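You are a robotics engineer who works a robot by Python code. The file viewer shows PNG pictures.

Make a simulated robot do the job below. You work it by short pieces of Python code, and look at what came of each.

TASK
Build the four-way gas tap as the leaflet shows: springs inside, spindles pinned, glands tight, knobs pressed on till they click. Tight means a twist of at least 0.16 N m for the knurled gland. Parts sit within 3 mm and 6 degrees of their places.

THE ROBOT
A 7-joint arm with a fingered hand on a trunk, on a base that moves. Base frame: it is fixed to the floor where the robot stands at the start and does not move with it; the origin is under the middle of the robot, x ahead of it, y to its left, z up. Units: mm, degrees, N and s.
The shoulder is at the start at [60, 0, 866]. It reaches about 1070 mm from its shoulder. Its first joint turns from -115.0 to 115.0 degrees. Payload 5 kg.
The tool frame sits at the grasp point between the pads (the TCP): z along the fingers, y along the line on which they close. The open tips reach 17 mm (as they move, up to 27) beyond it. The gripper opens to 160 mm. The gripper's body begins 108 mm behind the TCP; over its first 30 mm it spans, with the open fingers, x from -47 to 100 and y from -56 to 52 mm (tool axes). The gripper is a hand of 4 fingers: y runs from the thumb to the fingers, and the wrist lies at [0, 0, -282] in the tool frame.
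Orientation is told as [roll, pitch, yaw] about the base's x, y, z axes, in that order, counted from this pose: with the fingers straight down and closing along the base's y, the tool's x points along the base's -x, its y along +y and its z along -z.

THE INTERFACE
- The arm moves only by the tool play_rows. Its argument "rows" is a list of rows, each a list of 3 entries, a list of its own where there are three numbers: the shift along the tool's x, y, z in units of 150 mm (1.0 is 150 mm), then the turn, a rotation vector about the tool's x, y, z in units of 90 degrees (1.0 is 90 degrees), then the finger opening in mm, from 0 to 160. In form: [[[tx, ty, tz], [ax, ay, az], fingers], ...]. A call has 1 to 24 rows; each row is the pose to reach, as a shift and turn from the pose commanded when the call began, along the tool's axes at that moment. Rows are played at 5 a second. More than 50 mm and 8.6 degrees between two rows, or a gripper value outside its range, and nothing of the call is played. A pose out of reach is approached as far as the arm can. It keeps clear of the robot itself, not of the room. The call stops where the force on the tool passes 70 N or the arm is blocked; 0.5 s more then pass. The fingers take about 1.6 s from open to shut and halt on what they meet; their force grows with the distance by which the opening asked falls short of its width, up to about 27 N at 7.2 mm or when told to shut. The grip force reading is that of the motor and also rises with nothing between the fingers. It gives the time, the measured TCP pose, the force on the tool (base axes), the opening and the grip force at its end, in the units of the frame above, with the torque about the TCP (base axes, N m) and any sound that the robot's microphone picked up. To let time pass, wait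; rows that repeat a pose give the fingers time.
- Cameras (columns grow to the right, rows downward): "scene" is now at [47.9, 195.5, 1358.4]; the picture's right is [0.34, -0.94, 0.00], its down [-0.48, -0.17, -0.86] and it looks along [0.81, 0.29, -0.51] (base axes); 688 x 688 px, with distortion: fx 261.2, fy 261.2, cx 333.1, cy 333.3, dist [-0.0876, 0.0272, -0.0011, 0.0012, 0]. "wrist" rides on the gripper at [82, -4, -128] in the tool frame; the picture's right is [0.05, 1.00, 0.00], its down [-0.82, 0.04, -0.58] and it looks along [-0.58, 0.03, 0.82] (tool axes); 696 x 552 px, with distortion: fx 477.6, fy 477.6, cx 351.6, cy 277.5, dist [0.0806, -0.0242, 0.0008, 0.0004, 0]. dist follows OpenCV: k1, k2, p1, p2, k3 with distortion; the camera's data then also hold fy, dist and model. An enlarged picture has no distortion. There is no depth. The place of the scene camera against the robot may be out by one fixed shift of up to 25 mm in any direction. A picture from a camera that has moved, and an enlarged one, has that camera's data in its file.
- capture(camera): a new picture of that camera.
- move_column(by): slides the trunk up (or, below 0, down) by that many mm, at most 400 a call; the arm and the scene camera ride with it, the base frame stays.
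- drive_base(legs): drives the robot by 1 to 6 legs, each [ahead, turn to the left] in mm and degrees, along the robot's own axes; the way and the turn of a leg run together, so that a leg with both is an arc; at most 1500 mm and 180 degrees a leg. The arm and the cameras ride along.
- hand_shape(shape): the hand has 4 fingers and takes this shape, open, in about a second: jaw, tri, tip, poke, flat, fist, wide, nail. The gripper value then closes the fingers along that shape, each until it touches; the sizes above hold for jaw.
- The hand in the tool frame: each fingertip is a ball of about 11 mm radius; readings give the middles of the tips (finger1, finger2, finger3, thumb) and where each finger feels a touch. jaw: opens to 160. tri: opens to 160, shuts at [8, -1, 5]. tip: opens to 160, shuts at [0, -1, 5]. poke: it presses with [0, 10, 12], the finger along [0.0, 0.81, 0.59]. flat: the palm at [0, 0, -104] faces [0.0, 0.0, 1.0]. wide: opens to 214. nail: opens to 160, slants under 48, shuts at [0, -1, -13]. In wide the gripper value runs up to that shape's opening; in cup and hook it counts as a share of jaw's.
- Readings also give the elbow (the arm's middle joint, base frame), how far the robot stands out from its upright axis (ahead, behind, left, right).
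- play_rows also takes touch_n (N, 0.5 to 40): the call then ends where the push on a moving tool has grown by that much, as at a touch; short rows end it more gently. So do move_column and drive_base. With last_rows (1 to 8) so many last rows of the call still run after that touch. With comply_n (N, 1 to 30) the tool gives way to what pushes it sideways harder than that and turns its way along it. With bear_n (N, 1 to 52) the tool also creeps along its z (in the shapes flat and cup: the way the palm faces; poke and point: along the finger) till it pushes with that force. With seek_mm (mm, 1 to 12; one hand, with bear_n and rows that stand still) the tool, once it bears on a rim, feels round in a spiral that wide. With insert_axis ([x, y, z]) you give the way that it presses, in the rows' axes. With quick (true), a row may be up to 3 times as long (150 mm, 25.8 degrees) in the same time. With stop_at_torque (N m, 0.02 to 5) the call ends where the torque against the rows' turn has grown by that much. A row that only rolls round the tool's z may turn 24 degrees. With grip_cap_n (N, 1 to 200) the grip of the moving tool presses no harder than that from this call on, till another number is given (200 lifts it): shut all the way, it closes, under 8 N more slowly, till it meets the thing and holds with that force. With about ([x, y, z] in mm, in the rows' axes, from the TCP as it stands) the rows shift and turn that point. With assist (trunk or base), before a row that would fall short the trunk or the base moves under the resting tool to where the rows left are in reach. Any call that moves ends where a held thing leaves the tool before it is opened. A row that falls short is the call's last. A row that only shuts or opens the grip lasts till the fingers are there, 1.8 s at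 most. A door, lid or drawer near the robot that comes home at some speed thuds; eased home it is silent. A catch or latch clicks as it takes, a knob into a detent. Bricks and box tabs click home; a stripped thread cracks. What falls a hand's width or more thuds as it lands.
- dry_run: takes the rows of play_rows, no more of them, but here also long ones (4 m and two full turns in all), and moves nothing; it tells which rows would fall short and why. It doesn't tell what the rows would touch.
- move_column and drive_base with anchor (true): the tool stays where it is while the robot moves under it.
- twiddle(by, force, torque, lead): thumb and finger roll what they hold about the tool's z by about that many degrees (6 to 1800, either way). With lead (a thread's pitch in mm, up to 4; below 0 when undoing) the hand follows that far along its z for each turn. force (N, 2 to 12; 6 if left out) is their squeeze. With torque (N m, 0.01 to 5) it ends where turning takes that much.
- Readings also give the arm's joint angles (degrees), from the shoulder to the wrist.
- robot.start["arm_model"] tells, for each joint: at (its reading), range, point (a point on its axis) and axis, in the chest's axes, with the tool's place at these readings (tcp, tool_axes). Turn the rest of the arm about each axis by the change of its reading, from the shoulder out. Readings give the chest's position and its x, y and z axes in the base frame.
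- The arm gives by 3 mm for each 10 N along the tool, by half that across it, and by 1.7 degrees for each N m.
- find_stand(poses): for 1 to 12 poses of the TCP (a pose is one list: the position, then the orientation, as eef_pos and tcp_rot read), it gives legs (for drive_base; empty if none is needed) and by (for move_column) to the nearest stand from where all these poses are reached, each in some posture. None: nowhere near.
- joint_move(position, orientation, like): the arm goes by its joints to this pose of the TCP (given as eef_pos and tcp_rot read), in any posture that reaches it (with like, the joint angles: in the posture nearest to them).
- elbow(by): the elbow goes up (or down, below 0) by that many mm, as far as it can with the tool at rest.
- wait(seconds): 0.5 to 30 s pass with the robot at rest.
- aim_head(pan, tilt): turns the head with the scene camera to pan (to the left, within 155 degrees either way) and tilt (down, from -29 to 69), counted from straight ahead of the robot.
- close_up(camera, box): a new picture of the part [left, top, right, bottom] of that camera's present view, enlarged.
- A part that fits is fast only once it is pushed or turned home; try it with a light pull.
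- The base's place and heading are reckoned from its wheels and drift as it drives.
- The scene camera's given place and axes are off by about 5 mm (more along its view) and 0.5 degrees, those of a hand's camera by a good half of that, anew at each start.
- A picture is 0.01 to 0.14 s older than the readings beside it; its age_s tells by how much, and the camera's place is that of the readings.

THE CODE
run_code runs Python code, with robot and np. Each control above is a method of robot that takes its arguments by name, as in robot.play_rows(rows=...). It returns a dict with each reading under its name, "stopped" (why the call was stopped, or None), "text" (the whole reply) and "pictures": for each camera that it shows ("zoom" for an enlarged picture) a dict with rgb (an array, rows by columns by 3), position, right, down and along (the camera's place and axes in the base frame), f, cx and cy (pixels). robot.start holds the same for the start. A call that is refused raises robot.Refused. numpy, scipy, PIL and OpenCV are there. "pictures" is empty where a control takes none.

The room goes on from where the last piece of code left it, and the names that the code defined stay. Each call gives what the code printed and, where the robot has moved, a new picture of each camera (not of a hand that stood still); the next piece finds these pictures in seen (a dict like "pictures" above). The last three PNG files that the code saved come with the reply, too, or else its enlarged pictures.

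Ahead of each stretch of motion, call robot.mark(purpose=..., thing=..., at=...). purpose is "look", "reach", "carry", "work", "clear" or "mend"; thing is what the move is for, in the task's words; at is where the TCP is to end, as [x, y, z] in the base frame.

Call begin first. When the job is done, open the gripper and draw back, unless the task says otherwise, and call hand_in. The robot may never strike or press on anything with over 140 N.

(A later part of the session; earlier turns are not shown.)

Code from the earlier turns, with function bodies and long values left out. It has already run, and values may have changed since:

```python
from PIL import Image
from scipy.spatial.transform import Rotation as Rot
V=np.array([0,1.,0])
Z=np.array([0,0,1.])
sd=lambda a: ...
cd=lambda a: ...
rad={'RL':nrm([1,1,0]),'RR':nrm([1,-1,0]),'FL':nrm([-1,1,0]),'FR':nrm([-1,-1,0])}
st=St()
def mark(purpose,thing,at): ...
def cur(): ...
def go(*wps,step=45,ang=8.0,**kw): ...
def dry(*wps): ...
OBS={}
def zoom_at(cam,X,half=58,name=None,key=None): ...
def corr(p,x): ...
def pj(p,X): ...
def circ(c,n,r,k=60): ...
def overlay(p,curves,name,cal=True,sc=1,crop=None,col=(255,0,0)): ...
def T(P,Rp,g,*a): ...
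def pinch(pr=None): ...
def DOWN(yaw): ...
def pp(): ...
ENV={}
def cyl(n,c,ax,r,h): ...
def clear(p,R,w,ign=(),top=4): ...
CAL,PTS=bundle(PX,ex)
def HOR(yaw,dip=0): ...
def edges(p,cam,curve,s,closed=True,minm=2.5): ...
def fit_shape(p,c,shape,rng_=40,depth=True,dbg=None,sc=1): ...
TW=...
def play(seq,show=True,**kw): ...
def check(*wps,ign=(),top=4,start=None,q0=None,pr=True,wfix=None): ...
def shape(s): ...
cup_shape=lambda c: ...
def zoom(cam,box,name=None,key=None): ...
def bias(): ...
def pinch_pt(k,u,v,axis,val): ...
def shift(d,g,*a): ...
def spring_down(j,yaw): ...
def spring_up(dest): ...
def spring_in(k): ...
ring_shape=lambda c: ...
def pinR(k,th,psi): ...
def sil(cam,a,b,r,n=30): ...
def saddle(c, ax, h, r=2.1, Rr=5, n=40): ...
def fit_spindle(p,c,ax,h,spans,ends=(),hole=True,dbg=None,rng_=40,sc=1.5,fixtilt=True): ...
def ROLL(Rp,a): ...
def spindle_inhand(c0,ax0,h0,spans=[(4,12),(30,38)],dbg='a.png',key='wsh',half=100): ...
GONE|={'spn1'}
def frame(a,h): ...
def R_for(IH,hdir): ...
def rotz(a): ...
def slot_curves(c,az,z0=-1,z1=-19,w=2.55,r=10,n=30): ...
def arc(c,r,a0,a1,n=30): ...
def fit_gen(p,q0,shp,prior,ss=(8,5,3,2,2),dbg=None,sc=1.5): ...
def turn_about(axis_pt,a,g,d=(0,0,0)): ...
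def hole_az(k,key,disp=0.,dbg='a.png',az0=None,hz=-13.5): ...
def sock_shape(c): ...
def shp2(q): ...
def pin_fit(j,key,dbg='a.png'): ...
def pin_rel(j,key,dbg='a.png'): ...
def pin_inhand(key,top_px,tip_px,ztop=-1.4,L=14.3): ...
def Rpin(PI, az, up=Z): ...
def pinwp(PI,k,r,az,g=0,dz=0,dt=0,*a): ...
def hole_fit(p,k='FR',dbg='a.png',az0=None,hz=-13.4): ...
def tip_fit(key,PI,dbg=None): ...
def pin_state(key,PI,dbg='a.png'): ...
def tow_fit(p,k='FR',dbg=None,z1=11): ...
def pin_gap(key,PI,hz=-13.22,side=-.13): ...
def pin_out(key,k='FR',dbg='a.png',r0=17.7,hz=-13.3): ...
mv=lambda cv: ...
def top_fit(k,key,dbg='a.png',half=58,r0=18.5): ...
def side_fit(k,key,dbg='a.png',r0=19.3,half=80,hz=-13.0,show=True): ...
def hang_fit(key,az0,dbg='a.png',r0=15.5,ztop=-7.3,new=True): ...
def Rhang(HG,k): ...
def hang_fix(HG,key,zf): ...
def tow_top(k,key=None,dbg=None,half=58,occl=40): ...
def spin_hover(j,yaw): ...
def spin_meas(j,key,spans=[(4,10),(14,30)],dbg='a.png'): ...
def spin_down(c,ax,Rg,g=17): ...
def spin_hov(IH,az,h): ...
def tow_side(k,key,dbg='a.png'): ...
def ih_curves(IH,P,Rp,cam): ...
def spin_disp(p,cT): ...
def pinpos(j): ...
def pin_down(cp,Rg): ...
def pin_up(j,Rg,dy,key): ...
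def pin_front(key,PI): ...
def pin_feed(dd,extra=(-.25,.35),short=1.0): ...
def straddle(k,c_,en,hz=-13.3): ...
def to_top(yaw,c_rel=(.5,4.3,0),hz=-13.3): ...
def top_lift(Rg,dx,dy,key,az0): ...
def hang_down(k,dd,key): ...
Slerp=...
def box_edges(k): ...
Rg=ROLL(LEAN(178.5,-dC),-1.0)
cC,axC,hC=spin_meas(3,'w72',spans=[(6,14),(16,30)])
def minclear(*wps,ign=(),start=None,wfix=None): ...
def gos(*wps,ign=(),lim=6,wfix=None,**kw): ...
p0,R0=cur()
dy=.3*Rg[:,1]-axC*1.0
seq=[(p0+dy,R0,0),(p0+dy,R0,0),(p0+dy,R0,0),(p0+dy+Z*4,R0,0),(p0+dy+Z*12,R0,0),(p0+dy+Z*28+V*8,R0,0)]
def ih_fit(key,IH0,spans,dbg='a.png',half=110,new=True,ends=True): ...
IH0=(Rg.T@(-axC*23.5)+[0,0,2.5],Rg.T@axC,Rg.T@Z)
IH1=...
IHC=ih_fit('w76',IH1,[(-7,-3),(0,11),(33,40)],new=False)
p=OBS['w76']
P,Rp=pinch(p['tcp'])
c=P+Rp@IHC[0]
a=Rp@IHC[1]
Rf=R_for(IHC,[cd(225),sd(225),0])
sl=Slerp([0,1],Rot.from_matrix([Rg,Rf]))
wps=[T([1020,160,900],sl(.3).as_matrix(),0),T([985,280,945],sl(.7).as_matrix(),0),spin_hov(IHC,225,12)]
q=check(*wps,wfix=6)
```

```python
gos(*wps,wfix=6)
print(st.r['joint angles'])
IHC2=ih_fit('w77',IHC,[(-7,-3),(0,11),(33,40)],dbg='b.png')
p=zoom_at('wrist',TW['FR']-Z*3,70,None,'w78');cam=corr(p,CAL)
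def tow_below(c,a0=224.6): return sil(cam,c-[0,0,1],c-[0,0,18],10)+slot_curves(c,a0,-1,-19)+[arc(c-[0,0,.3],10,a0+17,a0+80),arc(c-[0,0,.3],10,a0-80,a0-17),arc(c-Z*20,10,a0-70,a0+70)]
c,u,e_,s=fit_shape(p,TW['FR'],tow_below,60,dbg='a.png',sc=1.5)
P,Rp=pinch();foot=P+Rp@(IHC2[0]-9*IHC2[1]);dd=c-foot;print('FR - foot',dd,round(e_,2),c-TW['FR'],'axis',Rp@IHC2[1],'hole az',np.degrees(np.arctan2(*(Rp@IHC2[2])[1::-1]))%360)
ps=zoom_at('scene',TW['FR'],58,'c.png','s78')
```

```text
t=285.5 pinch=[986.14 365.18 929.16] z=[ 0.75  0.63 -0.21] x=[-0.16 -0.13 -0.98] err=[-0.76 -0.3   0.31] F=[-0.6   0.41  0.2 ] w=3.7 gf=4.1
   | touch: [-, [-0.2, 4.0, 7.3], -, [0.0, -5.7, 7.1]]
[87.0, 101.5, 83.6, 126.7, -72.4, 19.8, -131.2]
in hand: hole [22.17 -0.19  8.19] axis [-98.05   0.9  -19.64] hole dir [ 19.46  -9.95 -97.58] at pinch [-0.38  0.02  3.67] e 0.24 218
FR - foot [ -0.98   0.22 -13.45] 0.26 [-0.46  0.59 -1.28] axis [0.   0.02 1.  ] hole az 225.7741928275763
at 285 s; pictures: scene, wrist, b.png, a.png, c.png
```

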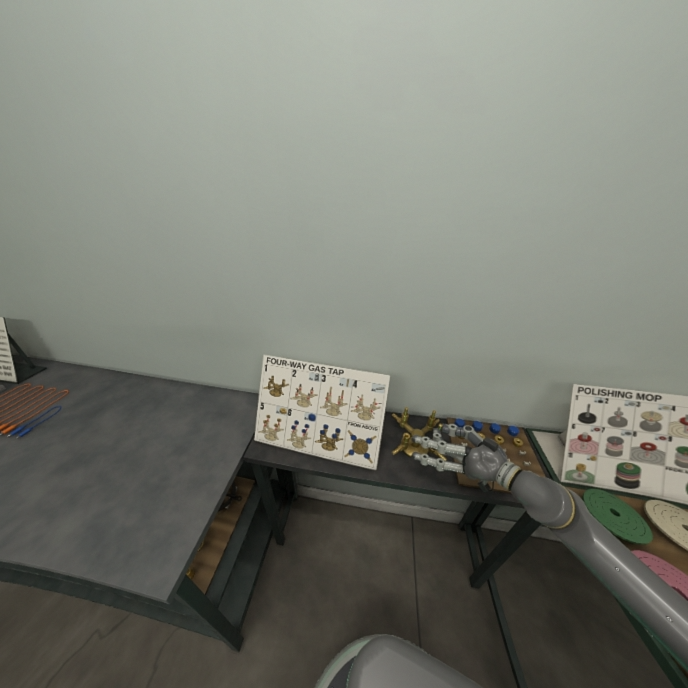

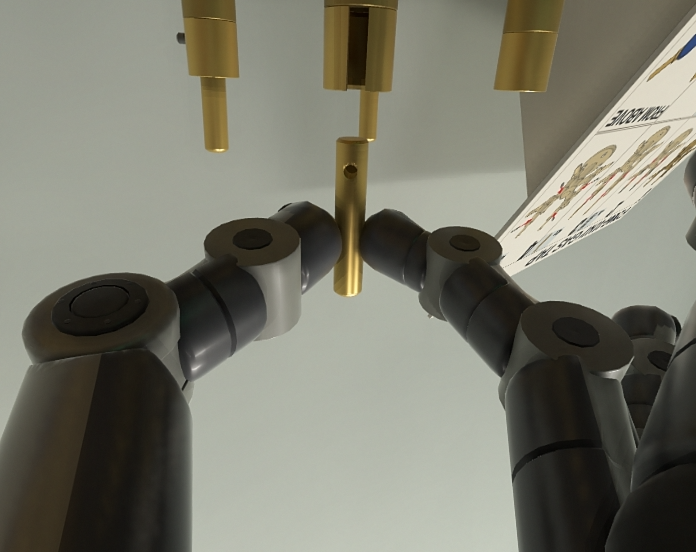

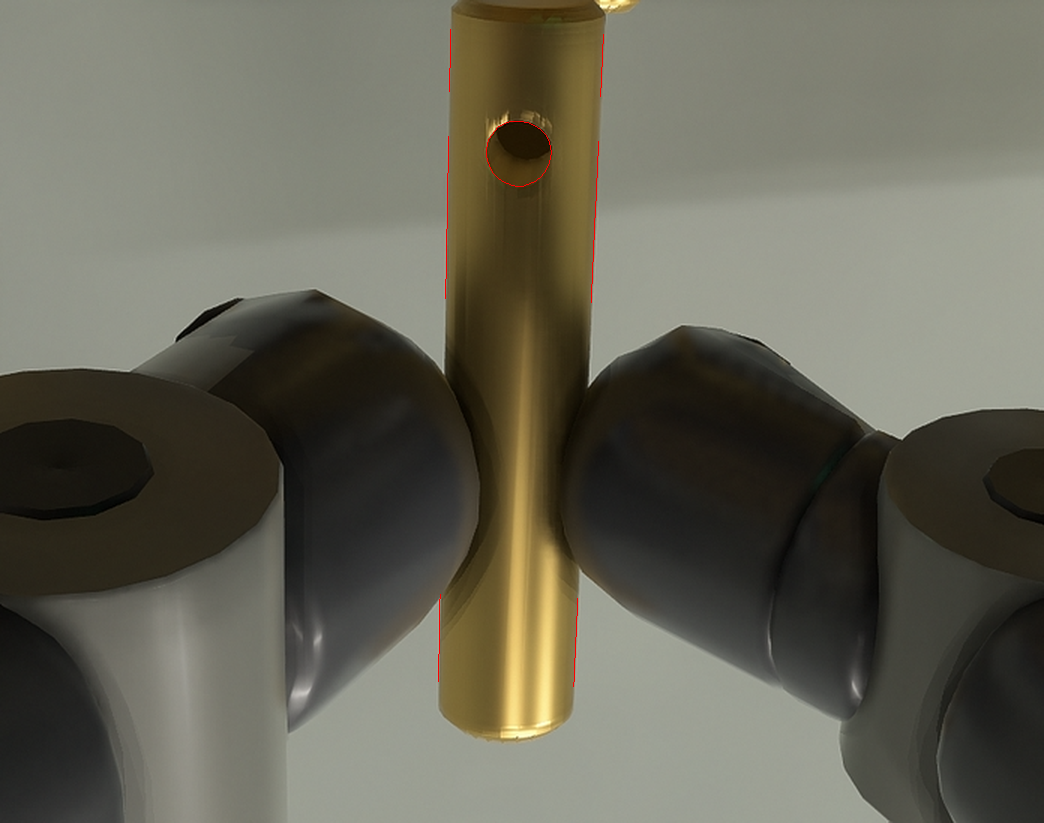

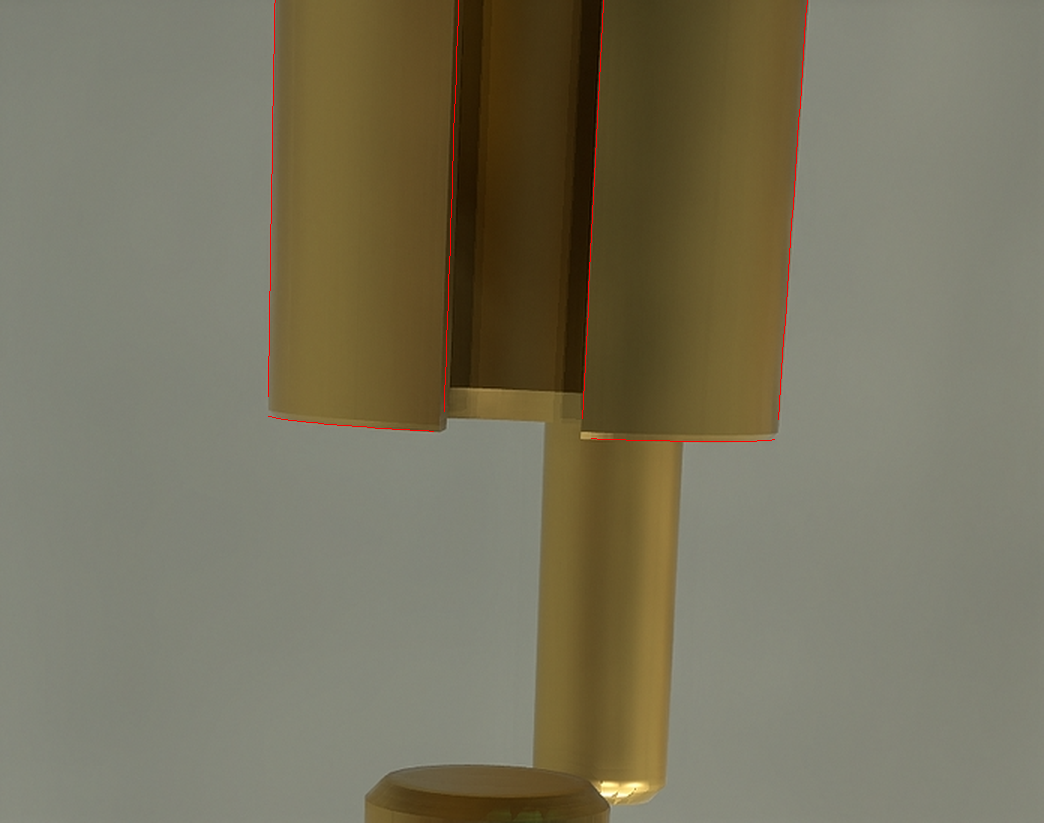

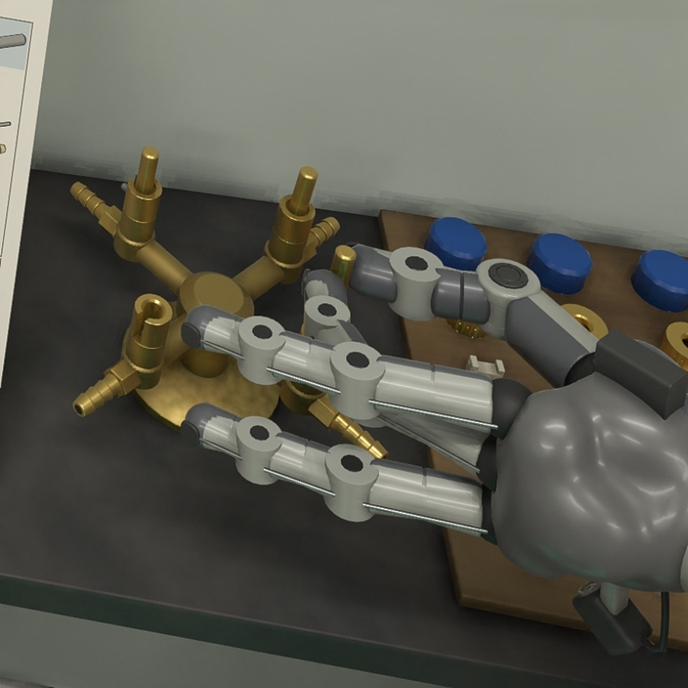

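```python
t=np.cross(Z,rad['FR']);e=-rad['FR']
dxy=t*(dd@t)+e*(dd@e+.6);z0=cur()[0][2]
r=go(shift(dxy+Z*(dd[2]+3),0,4),shift(dxy+Z*(dd[2]-4),0,2),shift(dxy+Z*(dd[2]-16),0,4),shift(dxy+Z*(dd[2]-21.6),0,2),touch_n=2)
print('foot',-(z0-cur()[0][2])-dd[2])
def hole_below(key,dbg='a.png'):
    p=zoom_at('wrist',TW['FR']-Z*8,62,None,key);cam=corr(p,CAL)
    c,u,e_,s=fit_shape(p,TW['FR'],tow_below,60)
    shp2=lambda q:[saddle(c+t*q[1]+Z*q[0],Z,rad['FR'])]
    q2,e2=min((fit_gen(p,[z,s],shp2,[.05,.05],ss=(10,6,3,2)) for s in(-.6,0,.6) for z in(-13.3,-12.3)),key=lambda x:x[1])
    overlay(p,tow_below(c)+shp2(q2)+sil(cam,c,c+Z*12,5),dbg,sc=1.5);print('tower',c-TW['FR'],round(e_,2),'hole z, side',q2,round(e2,2));return c,q2
c,hq=hole_below('w79')
```

```text
t=288.4 pinch=[986.24 365.42 893.98] z=[ 0.75  0.63 -0.21] x=[-0.16 -0.13 -0.98] err=[-0.1  -0.7   0.19] F=[0.34 0.73 0.3 ] w=3.7 gf=4.2
   | touch: [-, [-0.3, 4.8, 7.0], -, [0.0, -6.0, 6.7]]
foot -21.600000000000023
tower [-0.23  0.03 -0.99] 0.28 hole z, side [-13.13   0.03] 0.26
at 288 s; pictures: scene, wrist, a.png
```

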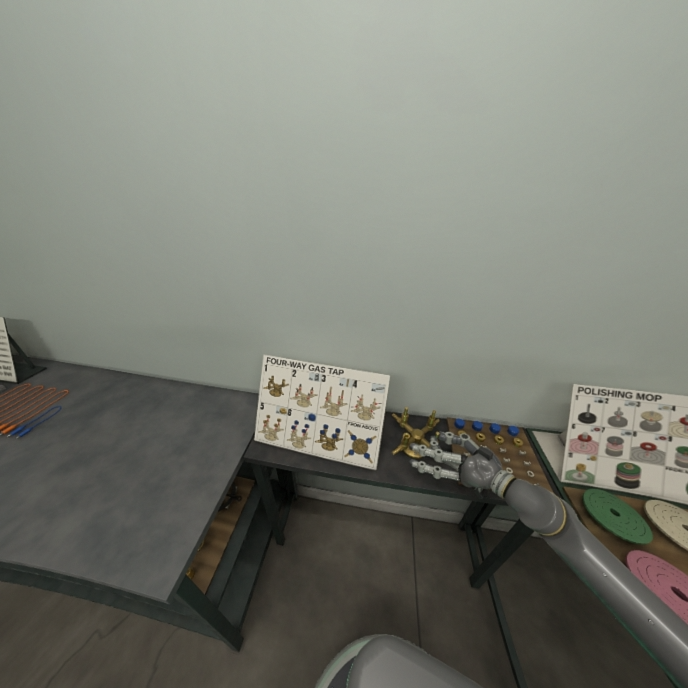

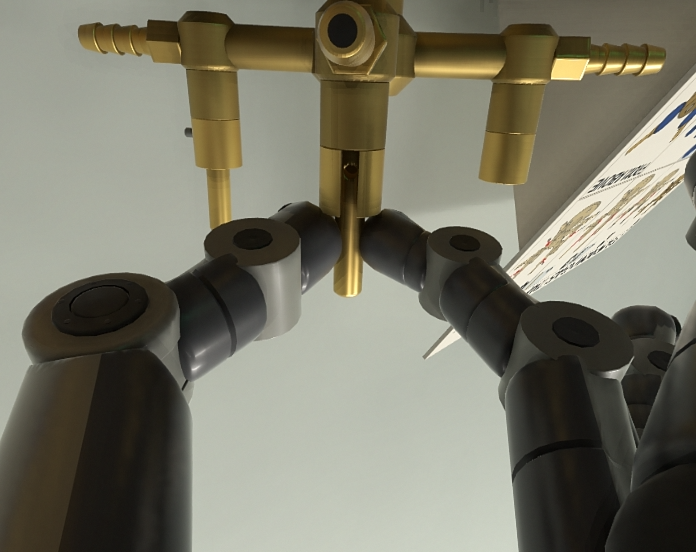

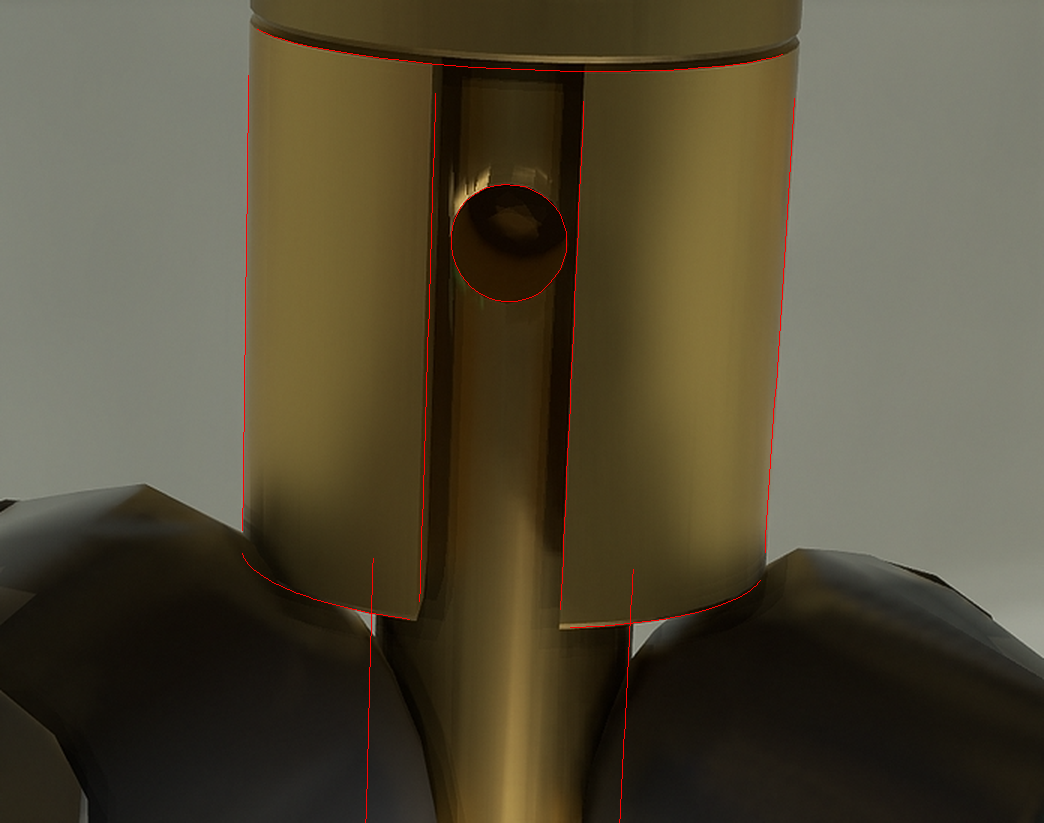

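```python
cyl('SFR',TW['FR'],Z,5,29.5);st.idle=125
P,Rp=pinch(cur());zdir=Rp[:,2]
for yaw in(-10,0,10,20,30,45): print(yaw,clear(*T(pinpos(2)-[0,0,1.8],DOWN(yaw),4),ign=('board','pin2','sock2','table'),top=4))
RZ=lambda a:Rot.from_euler('z',a,degrees=True).as_matrix()
Rg=ROLL(DOWN(15),-1.0)
for sg in(1,-1):
    wps=[T(P,Rp,20),T(P-zdir*24+Z*2,Rp,20),T([945,300,925],HOR(38,35)@RZ(sg*135),16),T([935,230,905],HOR(30,60)@RZ(sg*70),16),T([940,150,860],HOR(20,85)@RZ(sg*12),16),T(pinpos(2)+[0,0,20],Rg,14)]
    check(*wps,ign=('towFR',),top=5)
```

```text
-10 [(18.3, 'pin3', 'finger'), (21.3, 'cup2', 'thumbtip'), (22.4, 'sock3', 'finger'), (26.1, 'discG', 'f3')]
0 [(18.5, 'pin3', 'finger'), (18.7, 'mop', 'f1'), (22.5, 'sock3', 'finger'), (23.4, 'cup2', 'fingertip')]
10 [(18.5, 'pin3', 'finger'), (20.2, 'mop', 'f1'), (21.1, 'cup2', 'fingertip'), (22.5, 'sock3', 'finger')]
20 [(18.9, 'cup2', 'fingertip'), (20.4, 'pin3', 'finger'), (23.9, 'sock3', 'finger'), (26.5, 'mop', 'f3')]
30 [(16.7, 'cup2', 'fingertip'), (17.5, 'mop', 'f3'), (19.3, 'crA3', 'f1'), (21.3, 'crB3', 'f1')]
45 [(9.9, 'crB3', 'f1'), (13.6, 'cup2', 'fingertip'), (24.0, 'gl3', 'f1'), (27.4, 'crA3', 'f1')]
clear [(5.1, 'SFR', 'thumbtip', 0), (14.3, 'pin2', 'fingertip', 68), (20.3, 'sock2', 'fingernail', 68), (21.7, 'board', 'thumbnail', 68), (25.7, 'mop', 'f1', 68)] of 68 | arm (121.4, 'green') q [  64.   63.   73.   98.  -90.   83. -172.] margin 0 ikerr 615.6
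clear [(5.1, 'SFR', 'thumbtip', 0), (14.3, 'pin2', 'fingertip', 76), (20.3, 'sock2', 'fingernail', 76), (21.7, 'board', 'thumbnail', 76), (25.7, 'mop', 'f1', 76)] of 76 | arm (121.4, 'green') q [ 35.  38.  23.  97. -35.  55.  46.] margin 17 ikerr 0.0
at 288 s; pictures: none, as the robot has not moved
```

```python
Rg=ROLL(DOWN(20),-1.0);sg=-1
wps=[T(P,Rp,20),T(P-zdir*24+Z*2,Rp,20),T([945,300,925],HOR(38,35)@RZ(sg*135),16),T([935,230,905],HOR(30,60)@RZ(sg*70),16),T([940,150,860],HOR(22,85)@RZ(sg*12),16),T(pinpos(2)+[0,0,20],Rg,14)]
mark('clear','spindle',P-zdir*24)
go(*wps[:2])
c,hq=hole_below('w80','b.png')
mark('reach','pin',pinpos(2))
gos(*wps[2:],lim=10)
print(st.r['joint angles'])
cp=pin_fit(2,'w81')
```

```text
t=290.1 pinch=[967.06 352.35 900.91] z=[ 0.75  0.63 -0.21] x=[-0.16 -0.13 -0.98] err=[-1.36  1.39  0.07] F=[ 1.24 -0.4  -0.3 ] w=18.2 gf=0.0
tower [-1.96  1.27 -2.02] 0.45 hole z, side [-13.25   0.05] 0.21
t=296.6 pinch=[938.84 123.85 827.12] z=[ 0.   -0.01 -1.  ] x=[ 0.94  0.34 -0.  ] err=[-0.92 -1.46  0.82] F=[-0.1   0.35  1.3 ] w=15.4 gf=4.6
[35.6, 39.3, 24.2, 96.3, -37.2, 55.8, 45.0]
socket [940.2  126.12 796.46] d [0.43 0.83 2.16] 0.26 pin off [0.32 0.16] 0.25
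at 297 s; pictures: scene, wrist, b.png, a.png
```

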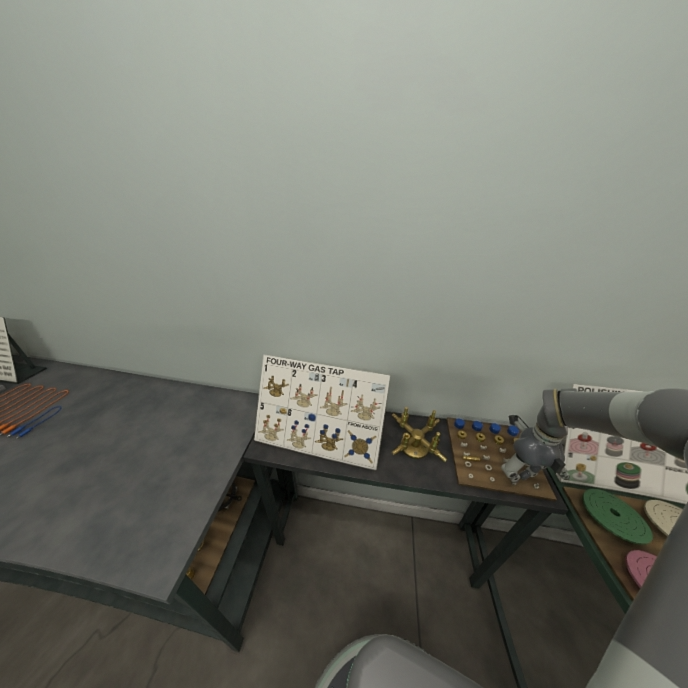

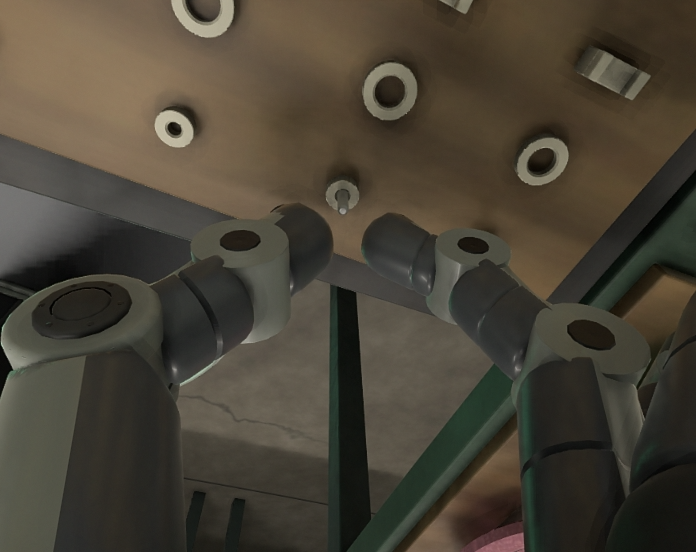

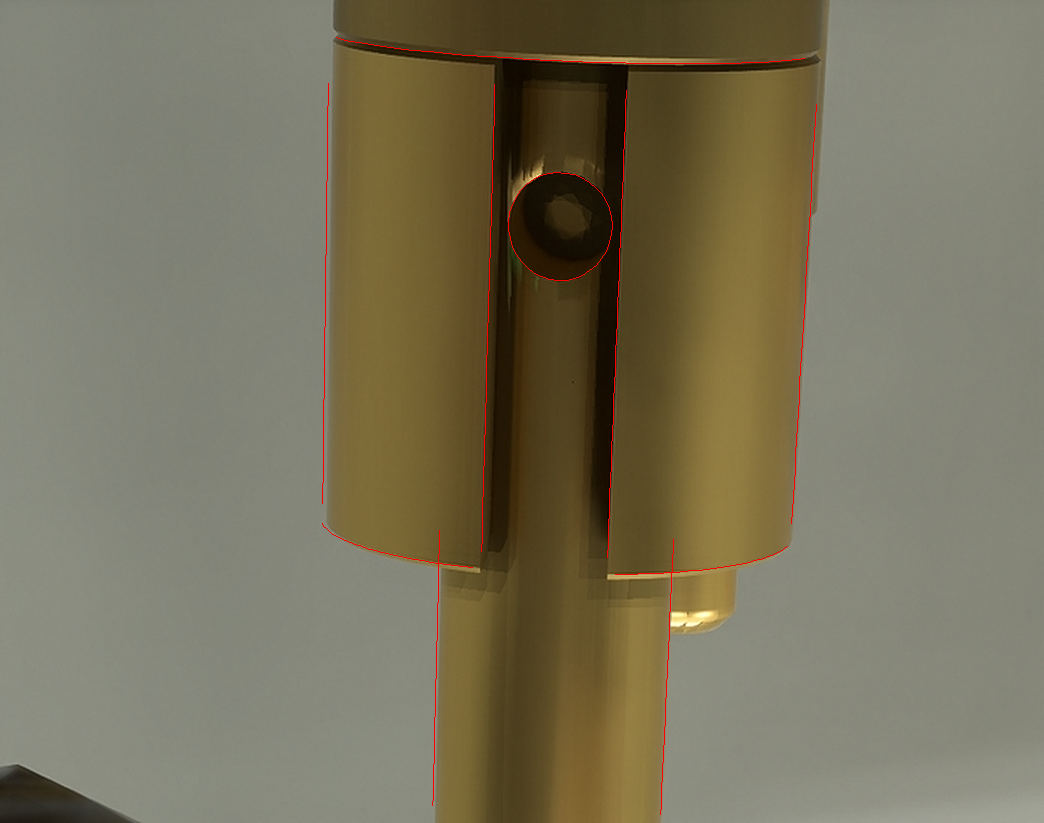

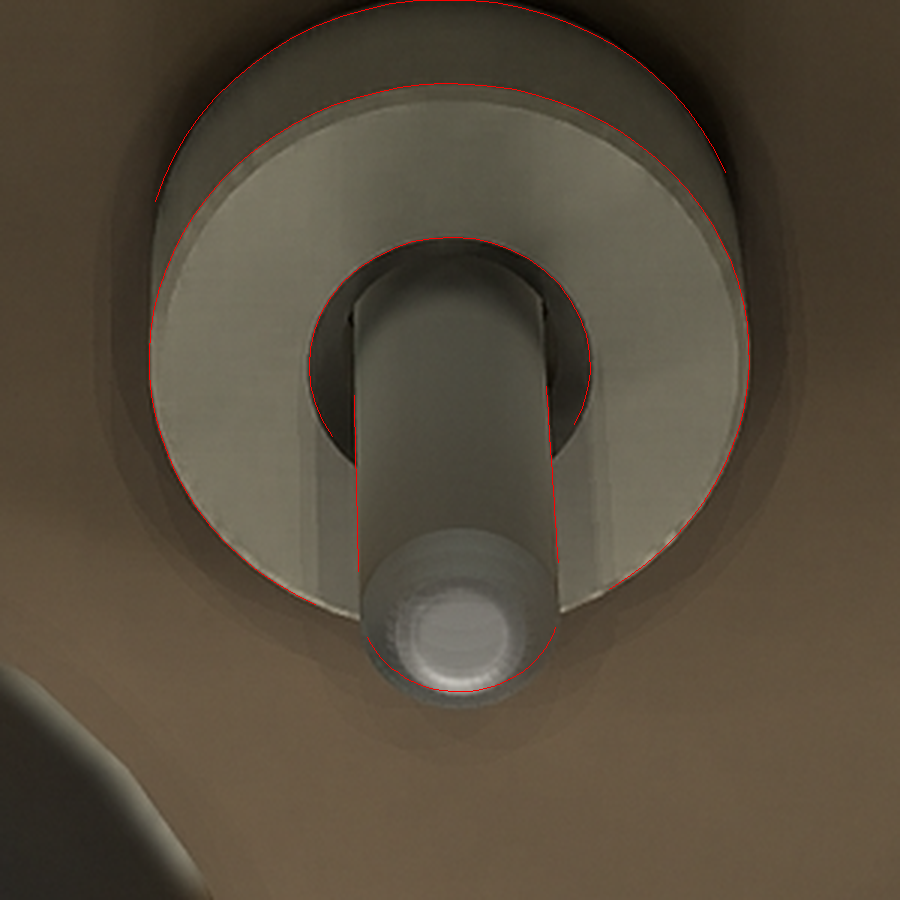

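```python
cp=pin_fit(2,'w82',dbg='b.png');print(pinch()[0],bias())
r=pin_down(cp-np.array([.3,.12,0]),Rg)
o=pin_rel(2,'w83')
```

```text
socket [940.19 126.12 796.44] d [0.42 0.83 2.14] 0.25 pin off [0.31 0.15] 0.27
[938.84 123.85 827.12] [-0.92 -1.46  0.82]
t=298.5 pinch=[940.69 126.88 804.56] z=[ 0.01 -0.02 -1.  ] x=[ 0.94  0.34 -0.  ] err=[-0.19 -1.39 -0.15] F=[ 0.1  -0.35  0.1 ] w=14.2 gf=0.1
socket [940.22 125.56 795.17] 0.24 pin off [0.24 0.13] 0.4 pin top in pinch frame [-0.63  1.09 -2.79]
socket [939.77 125.36 794.24] 0.27 pin off [0.16 0.07] 0.31 pin top in pinch frame [-1.22  1.14 -1.86]
at 299 s; pictures: scene, wrist, b.png, a.png
```

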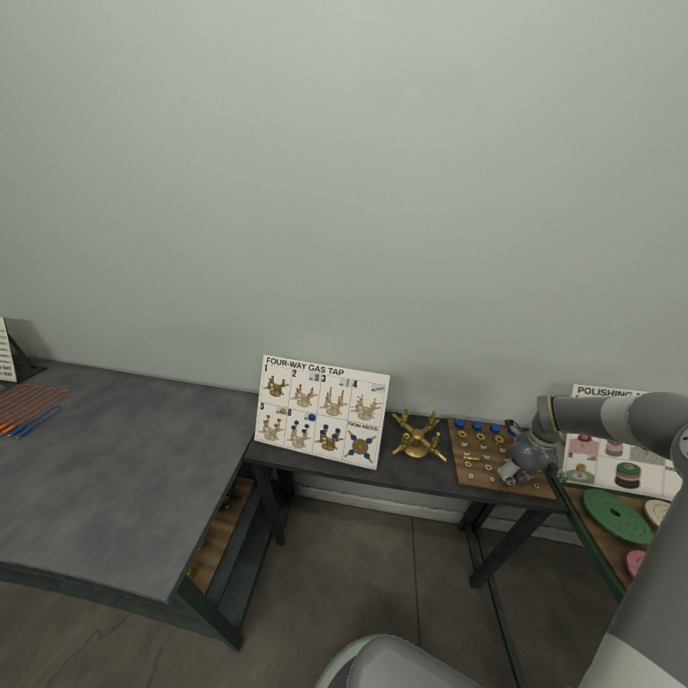

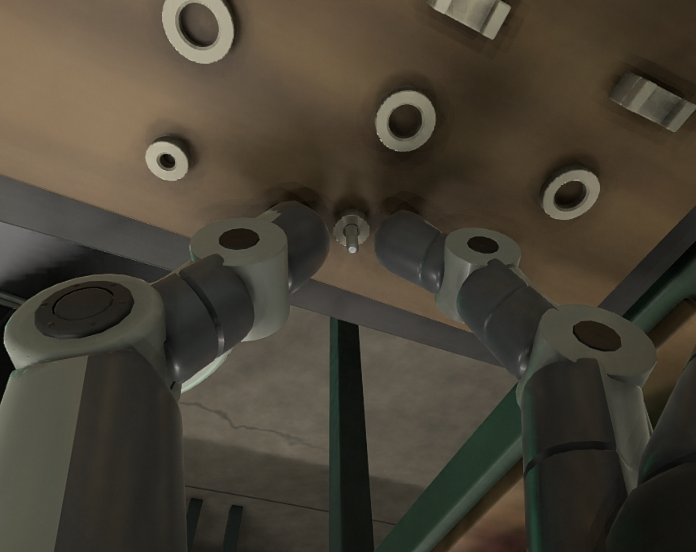

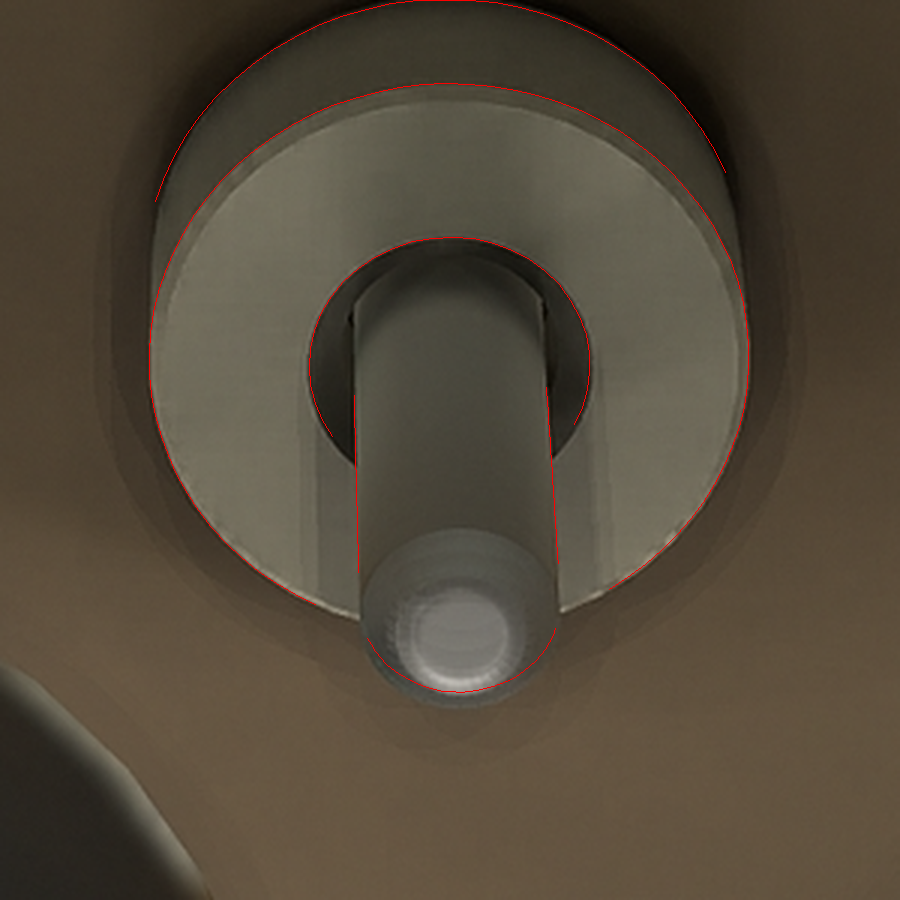

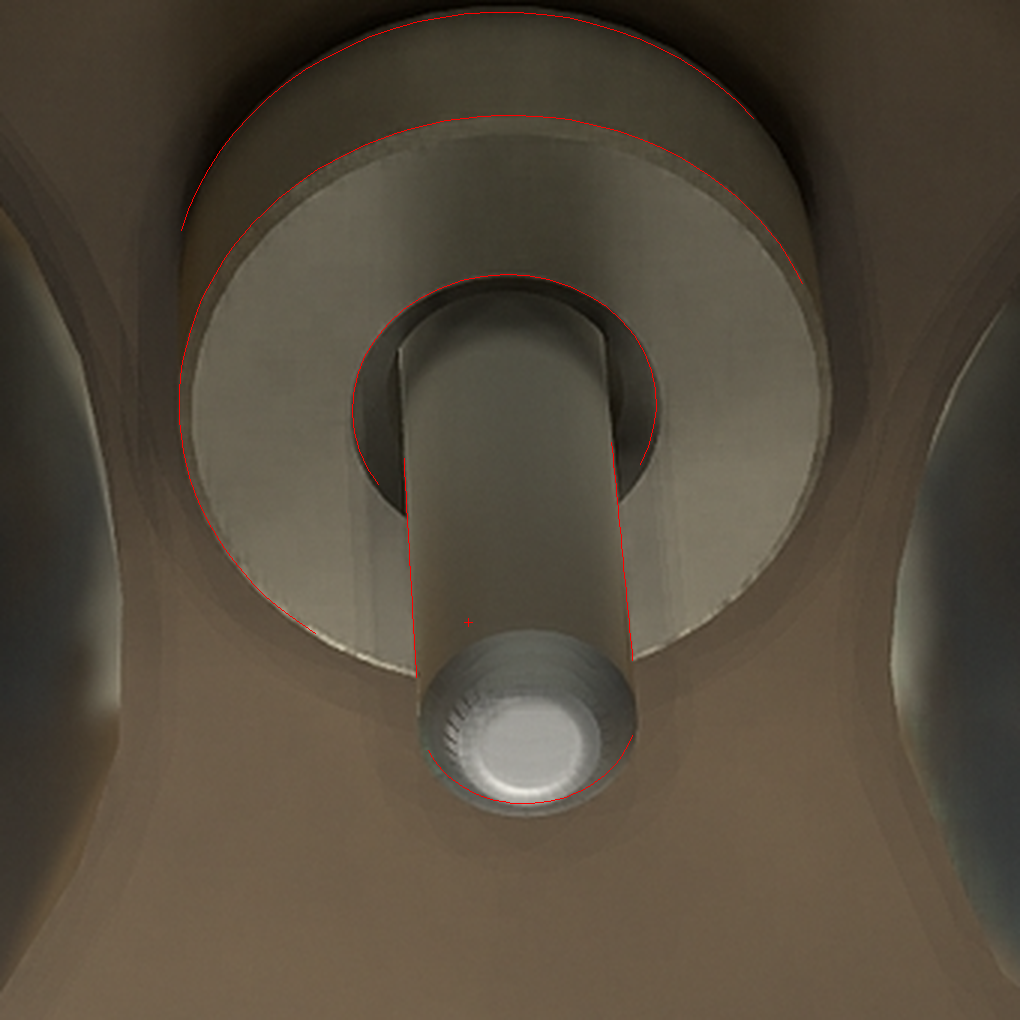

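```python
p0,R0=cur();dc=Rg@np.array([-.8,.4,0])
mark('carry','pin',TW['FR']+rad['FR']*17-Z*13)
r=play([(p0+dc,R0,14),(p0+dc,R0,0),(p0+dc,R0,0),(p0+dc+Z*3,R0,0),(p0+dc+Z*8,R0,0),(p0+dc+Z*25,R0,0)],grip_cap_n=6)
GONE.add('pin2');ENV.pop('pin2',None);st.idle=98
def pin_look(key):
    P,Rp=pinch();pz=zoom_at('wrist',P+Rp[:,2]*6,58,None,key)
    u,v=pj(corr(pz,CAL),P+Rp[:,2]*6);u=int(u);v=int(v)
    Image.fromarray(np.clip(pz['rgb']*2.5,0,255).astype(np.uint8)).crop((u-70,v-120,u+70,v+130)).resize((700,1250),Image.LANCZOS).save('b.png');print('crop origin',u-70,v-120)
pin_look('w84')
```

```text
t=300.8 pinch=[939.18 127.79 829.83] z=[ 0.01 -0.02 -1.  ] x=[0.94 0.34 0.  ] err=[-1.09  0.17  0.11] F=[-0.1   0.35 -0.1 ] w=0.7 gf=6.1
   | touch: [-, [-0.2, 1.5, 5.0], -, [-1.0, -2.2, 5.2]]
crop origin 265 134
at 301 s; pictures: scene, wrist, b.png
```

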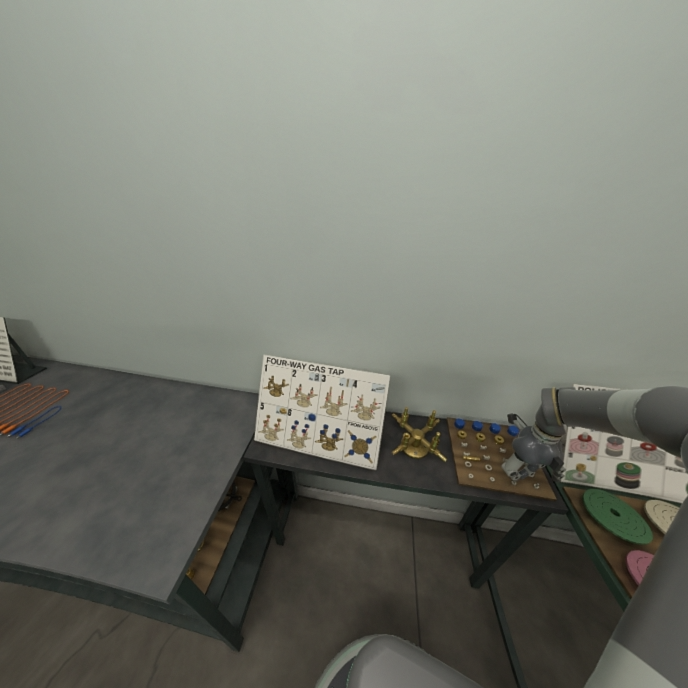

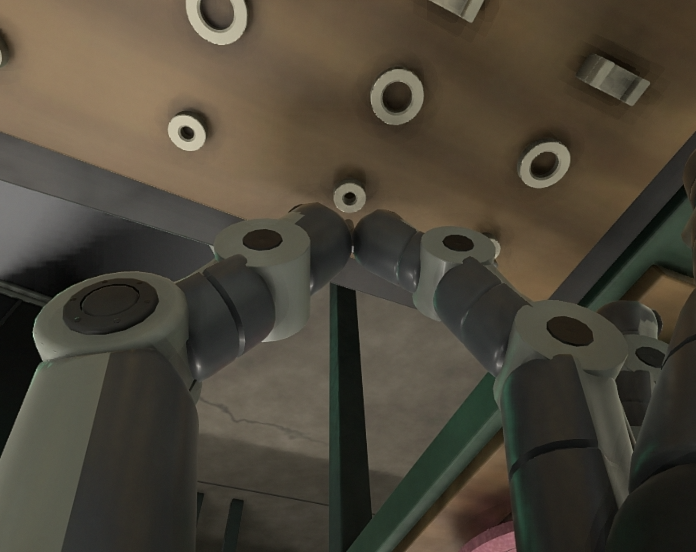

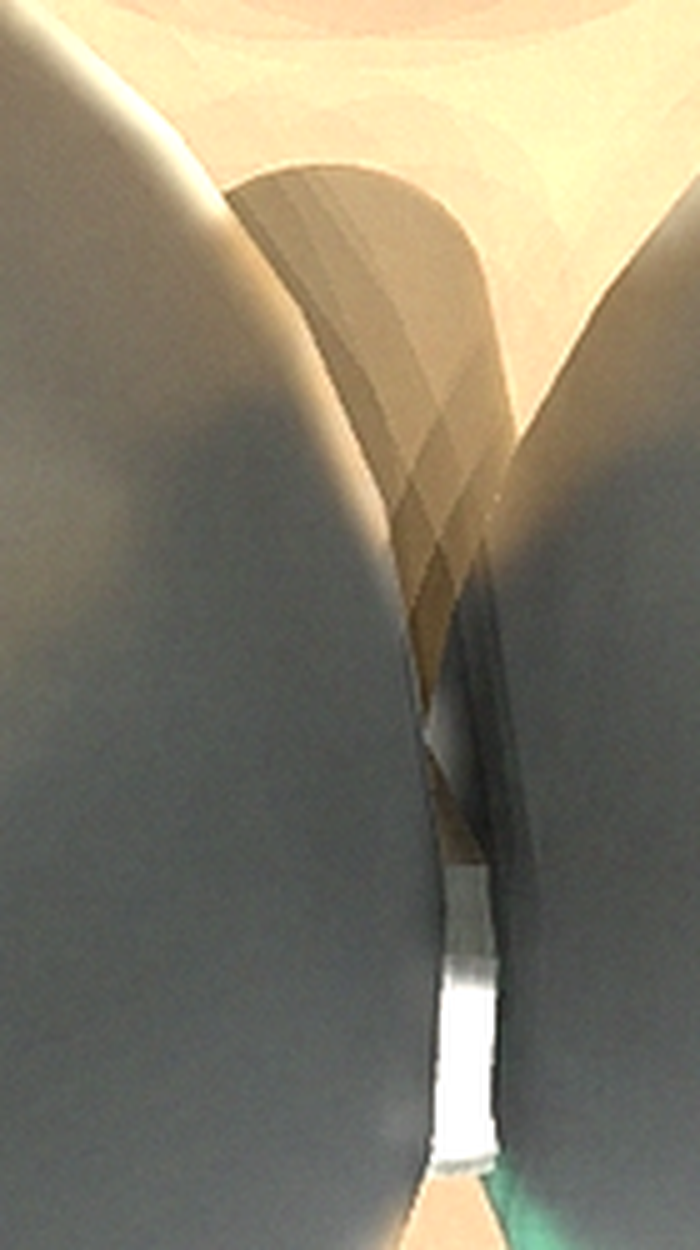

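```python
PIC=pin_inhand('w84',(265+468/5,134+865/5+30),(265+330/5,134+164/5+29.6),-1.7);PIC=tip_fit('w84',PIC);print(PIC)
wps=[T([940,240,865],HOR(32,48),0),pinwp(PIC,'FR',26,45,0,.5),pinwp(PIC,'FR',15,45,0,.5,0,12)]
check(*wps)
gos(*wps,lim=5)
PIC2,dd,axp,hq=pin_front('w85',PIC)
```

```text
top ring [-0.71  1.14 -1.7 ] tip ring [ 0.1  -0.18 12.52] tilt x,y deg [ 3.25 -5.28]
pin tilt change [ 0.17 -0.83] 0.24
(array([ 0.19, -0.48, 13.39]), array([ 0.06, -0.11,  0.99]))
clear [(7.3, 'towFR', 'fingernail', 32), (15.4, 'SFR', 'fingernail', 32), (15.9, 'nozFR', 'thumbtip', 27), (17.4, 'nutFR', 'thumbtip', 32)] of 32 | arm (100.0, 'green') q [ 95. 107.  71. 125. -23.  14. -11.] margin 17 ikerr 0.0
t=303.9 pinch=[967.26 346.96 873.5 ] z=[ 0.78  0.62 -0.06] x=[0.04 0.04 1.  ] err=[-0.34 -0.36  1.13] F=[0.35 0.1  1.1 ] w=0.9 gf=2.8
   | touch: [-, [-1.3, 1.7, 5.3], -, [-0.5, -2.4, 5.5]]
pin tilt change [-0.96 -0.5 ] 0.25
hole z, side [-13.63   0.16] 0.27 | opening - tip: along 10.579132538658536 side 0.023032830623845903 up -1.7037047862095278 | pin dir side, up -0.3391351619783918 -0.7513735865506822
at 304 s; pictures: scene, wrist, b.png, a.png
```

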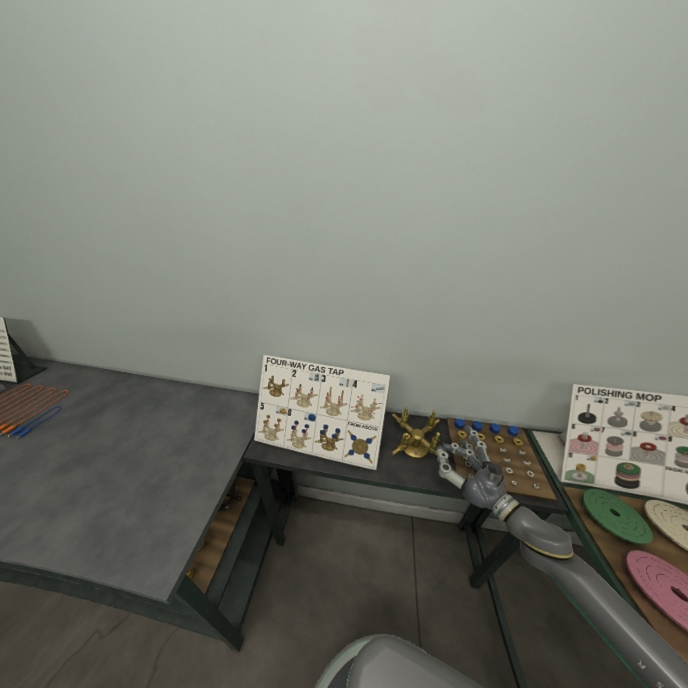

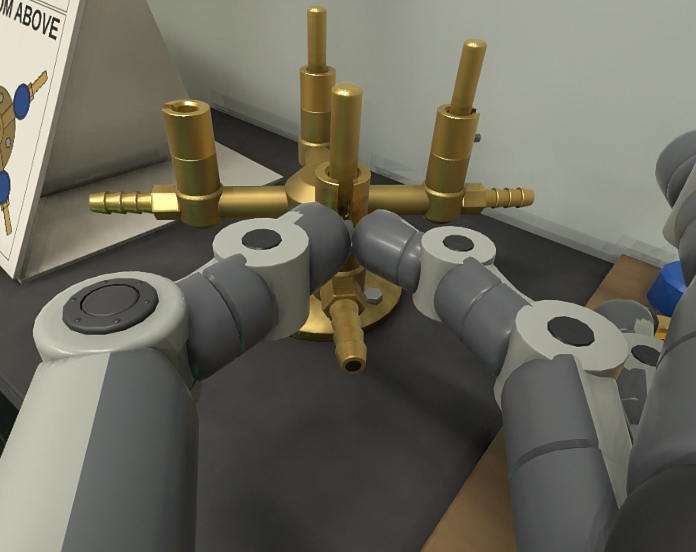

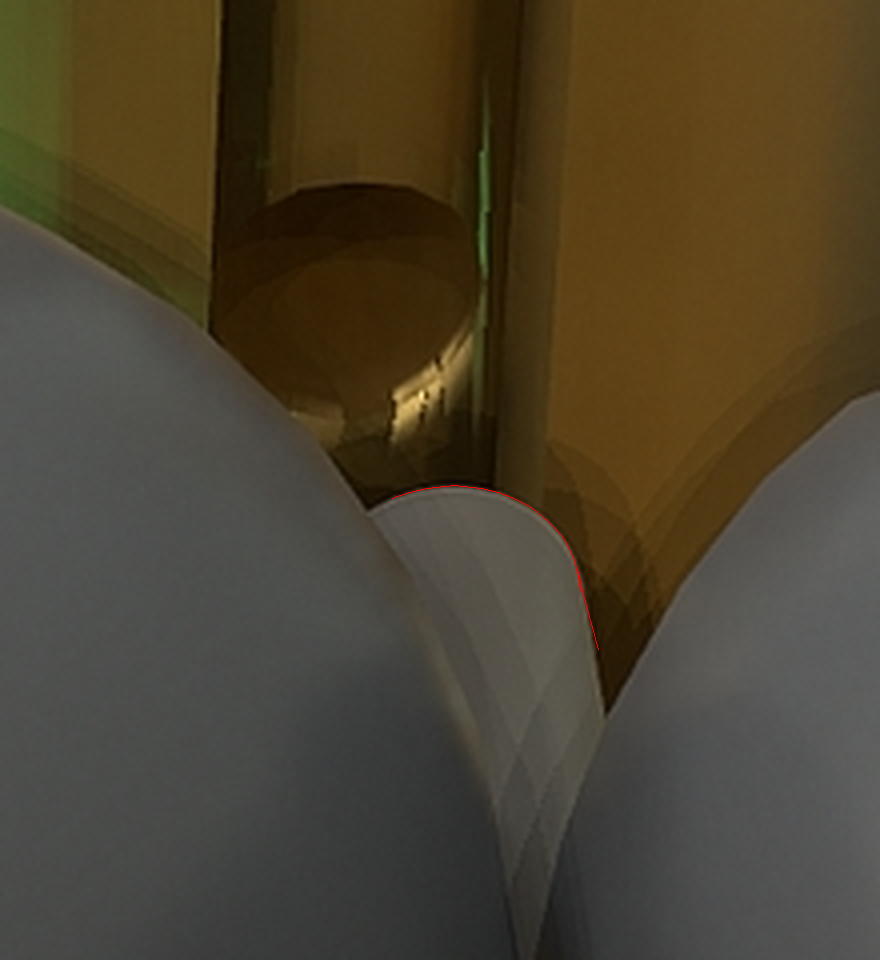

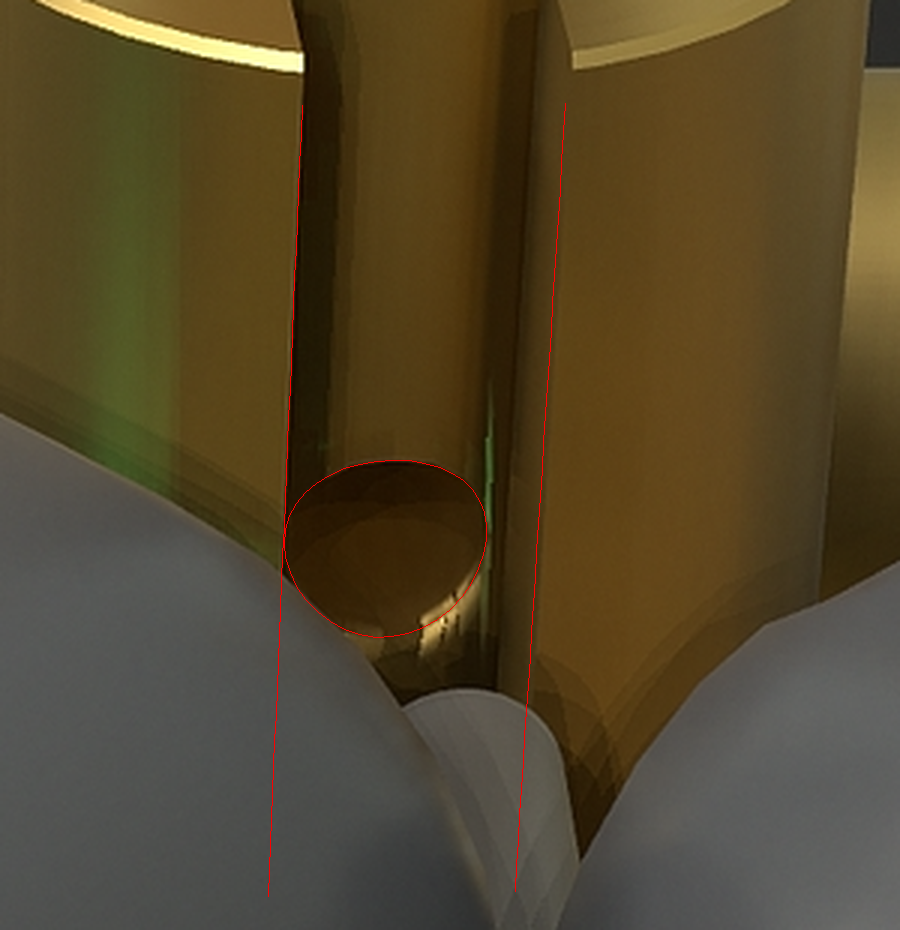

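```python
r=pin_feed(dd,extra=(0,0),short=1.0)
PIC3,dd=pin_gap('w86',PIC2,hq[0],hq[1])
```

```text
t=305.6 pinch=[975.34 352.94 872.52] z=[ 0.78  0.62 -0.06] x=[0.04 0.04 1.  ] err=[ 0.95 -1.13  1.86] F=[-0.29  0.09  0.7 ] w=1.5 gf=3.4
   | touch: [-, [-0.5, 2.8, 5.0], -, [-0.9, -2.5, 5.2]]
pin tilt change [-0.24 -0.4 ] 0.24
tower [ 1.46 -0.17  0.82] 0.25 opening - tip: along 1.47 side -0.01 up 0.16 | pinch r 19.81
at 306 s; pictures: scene, wrist, b.png, a.png
```

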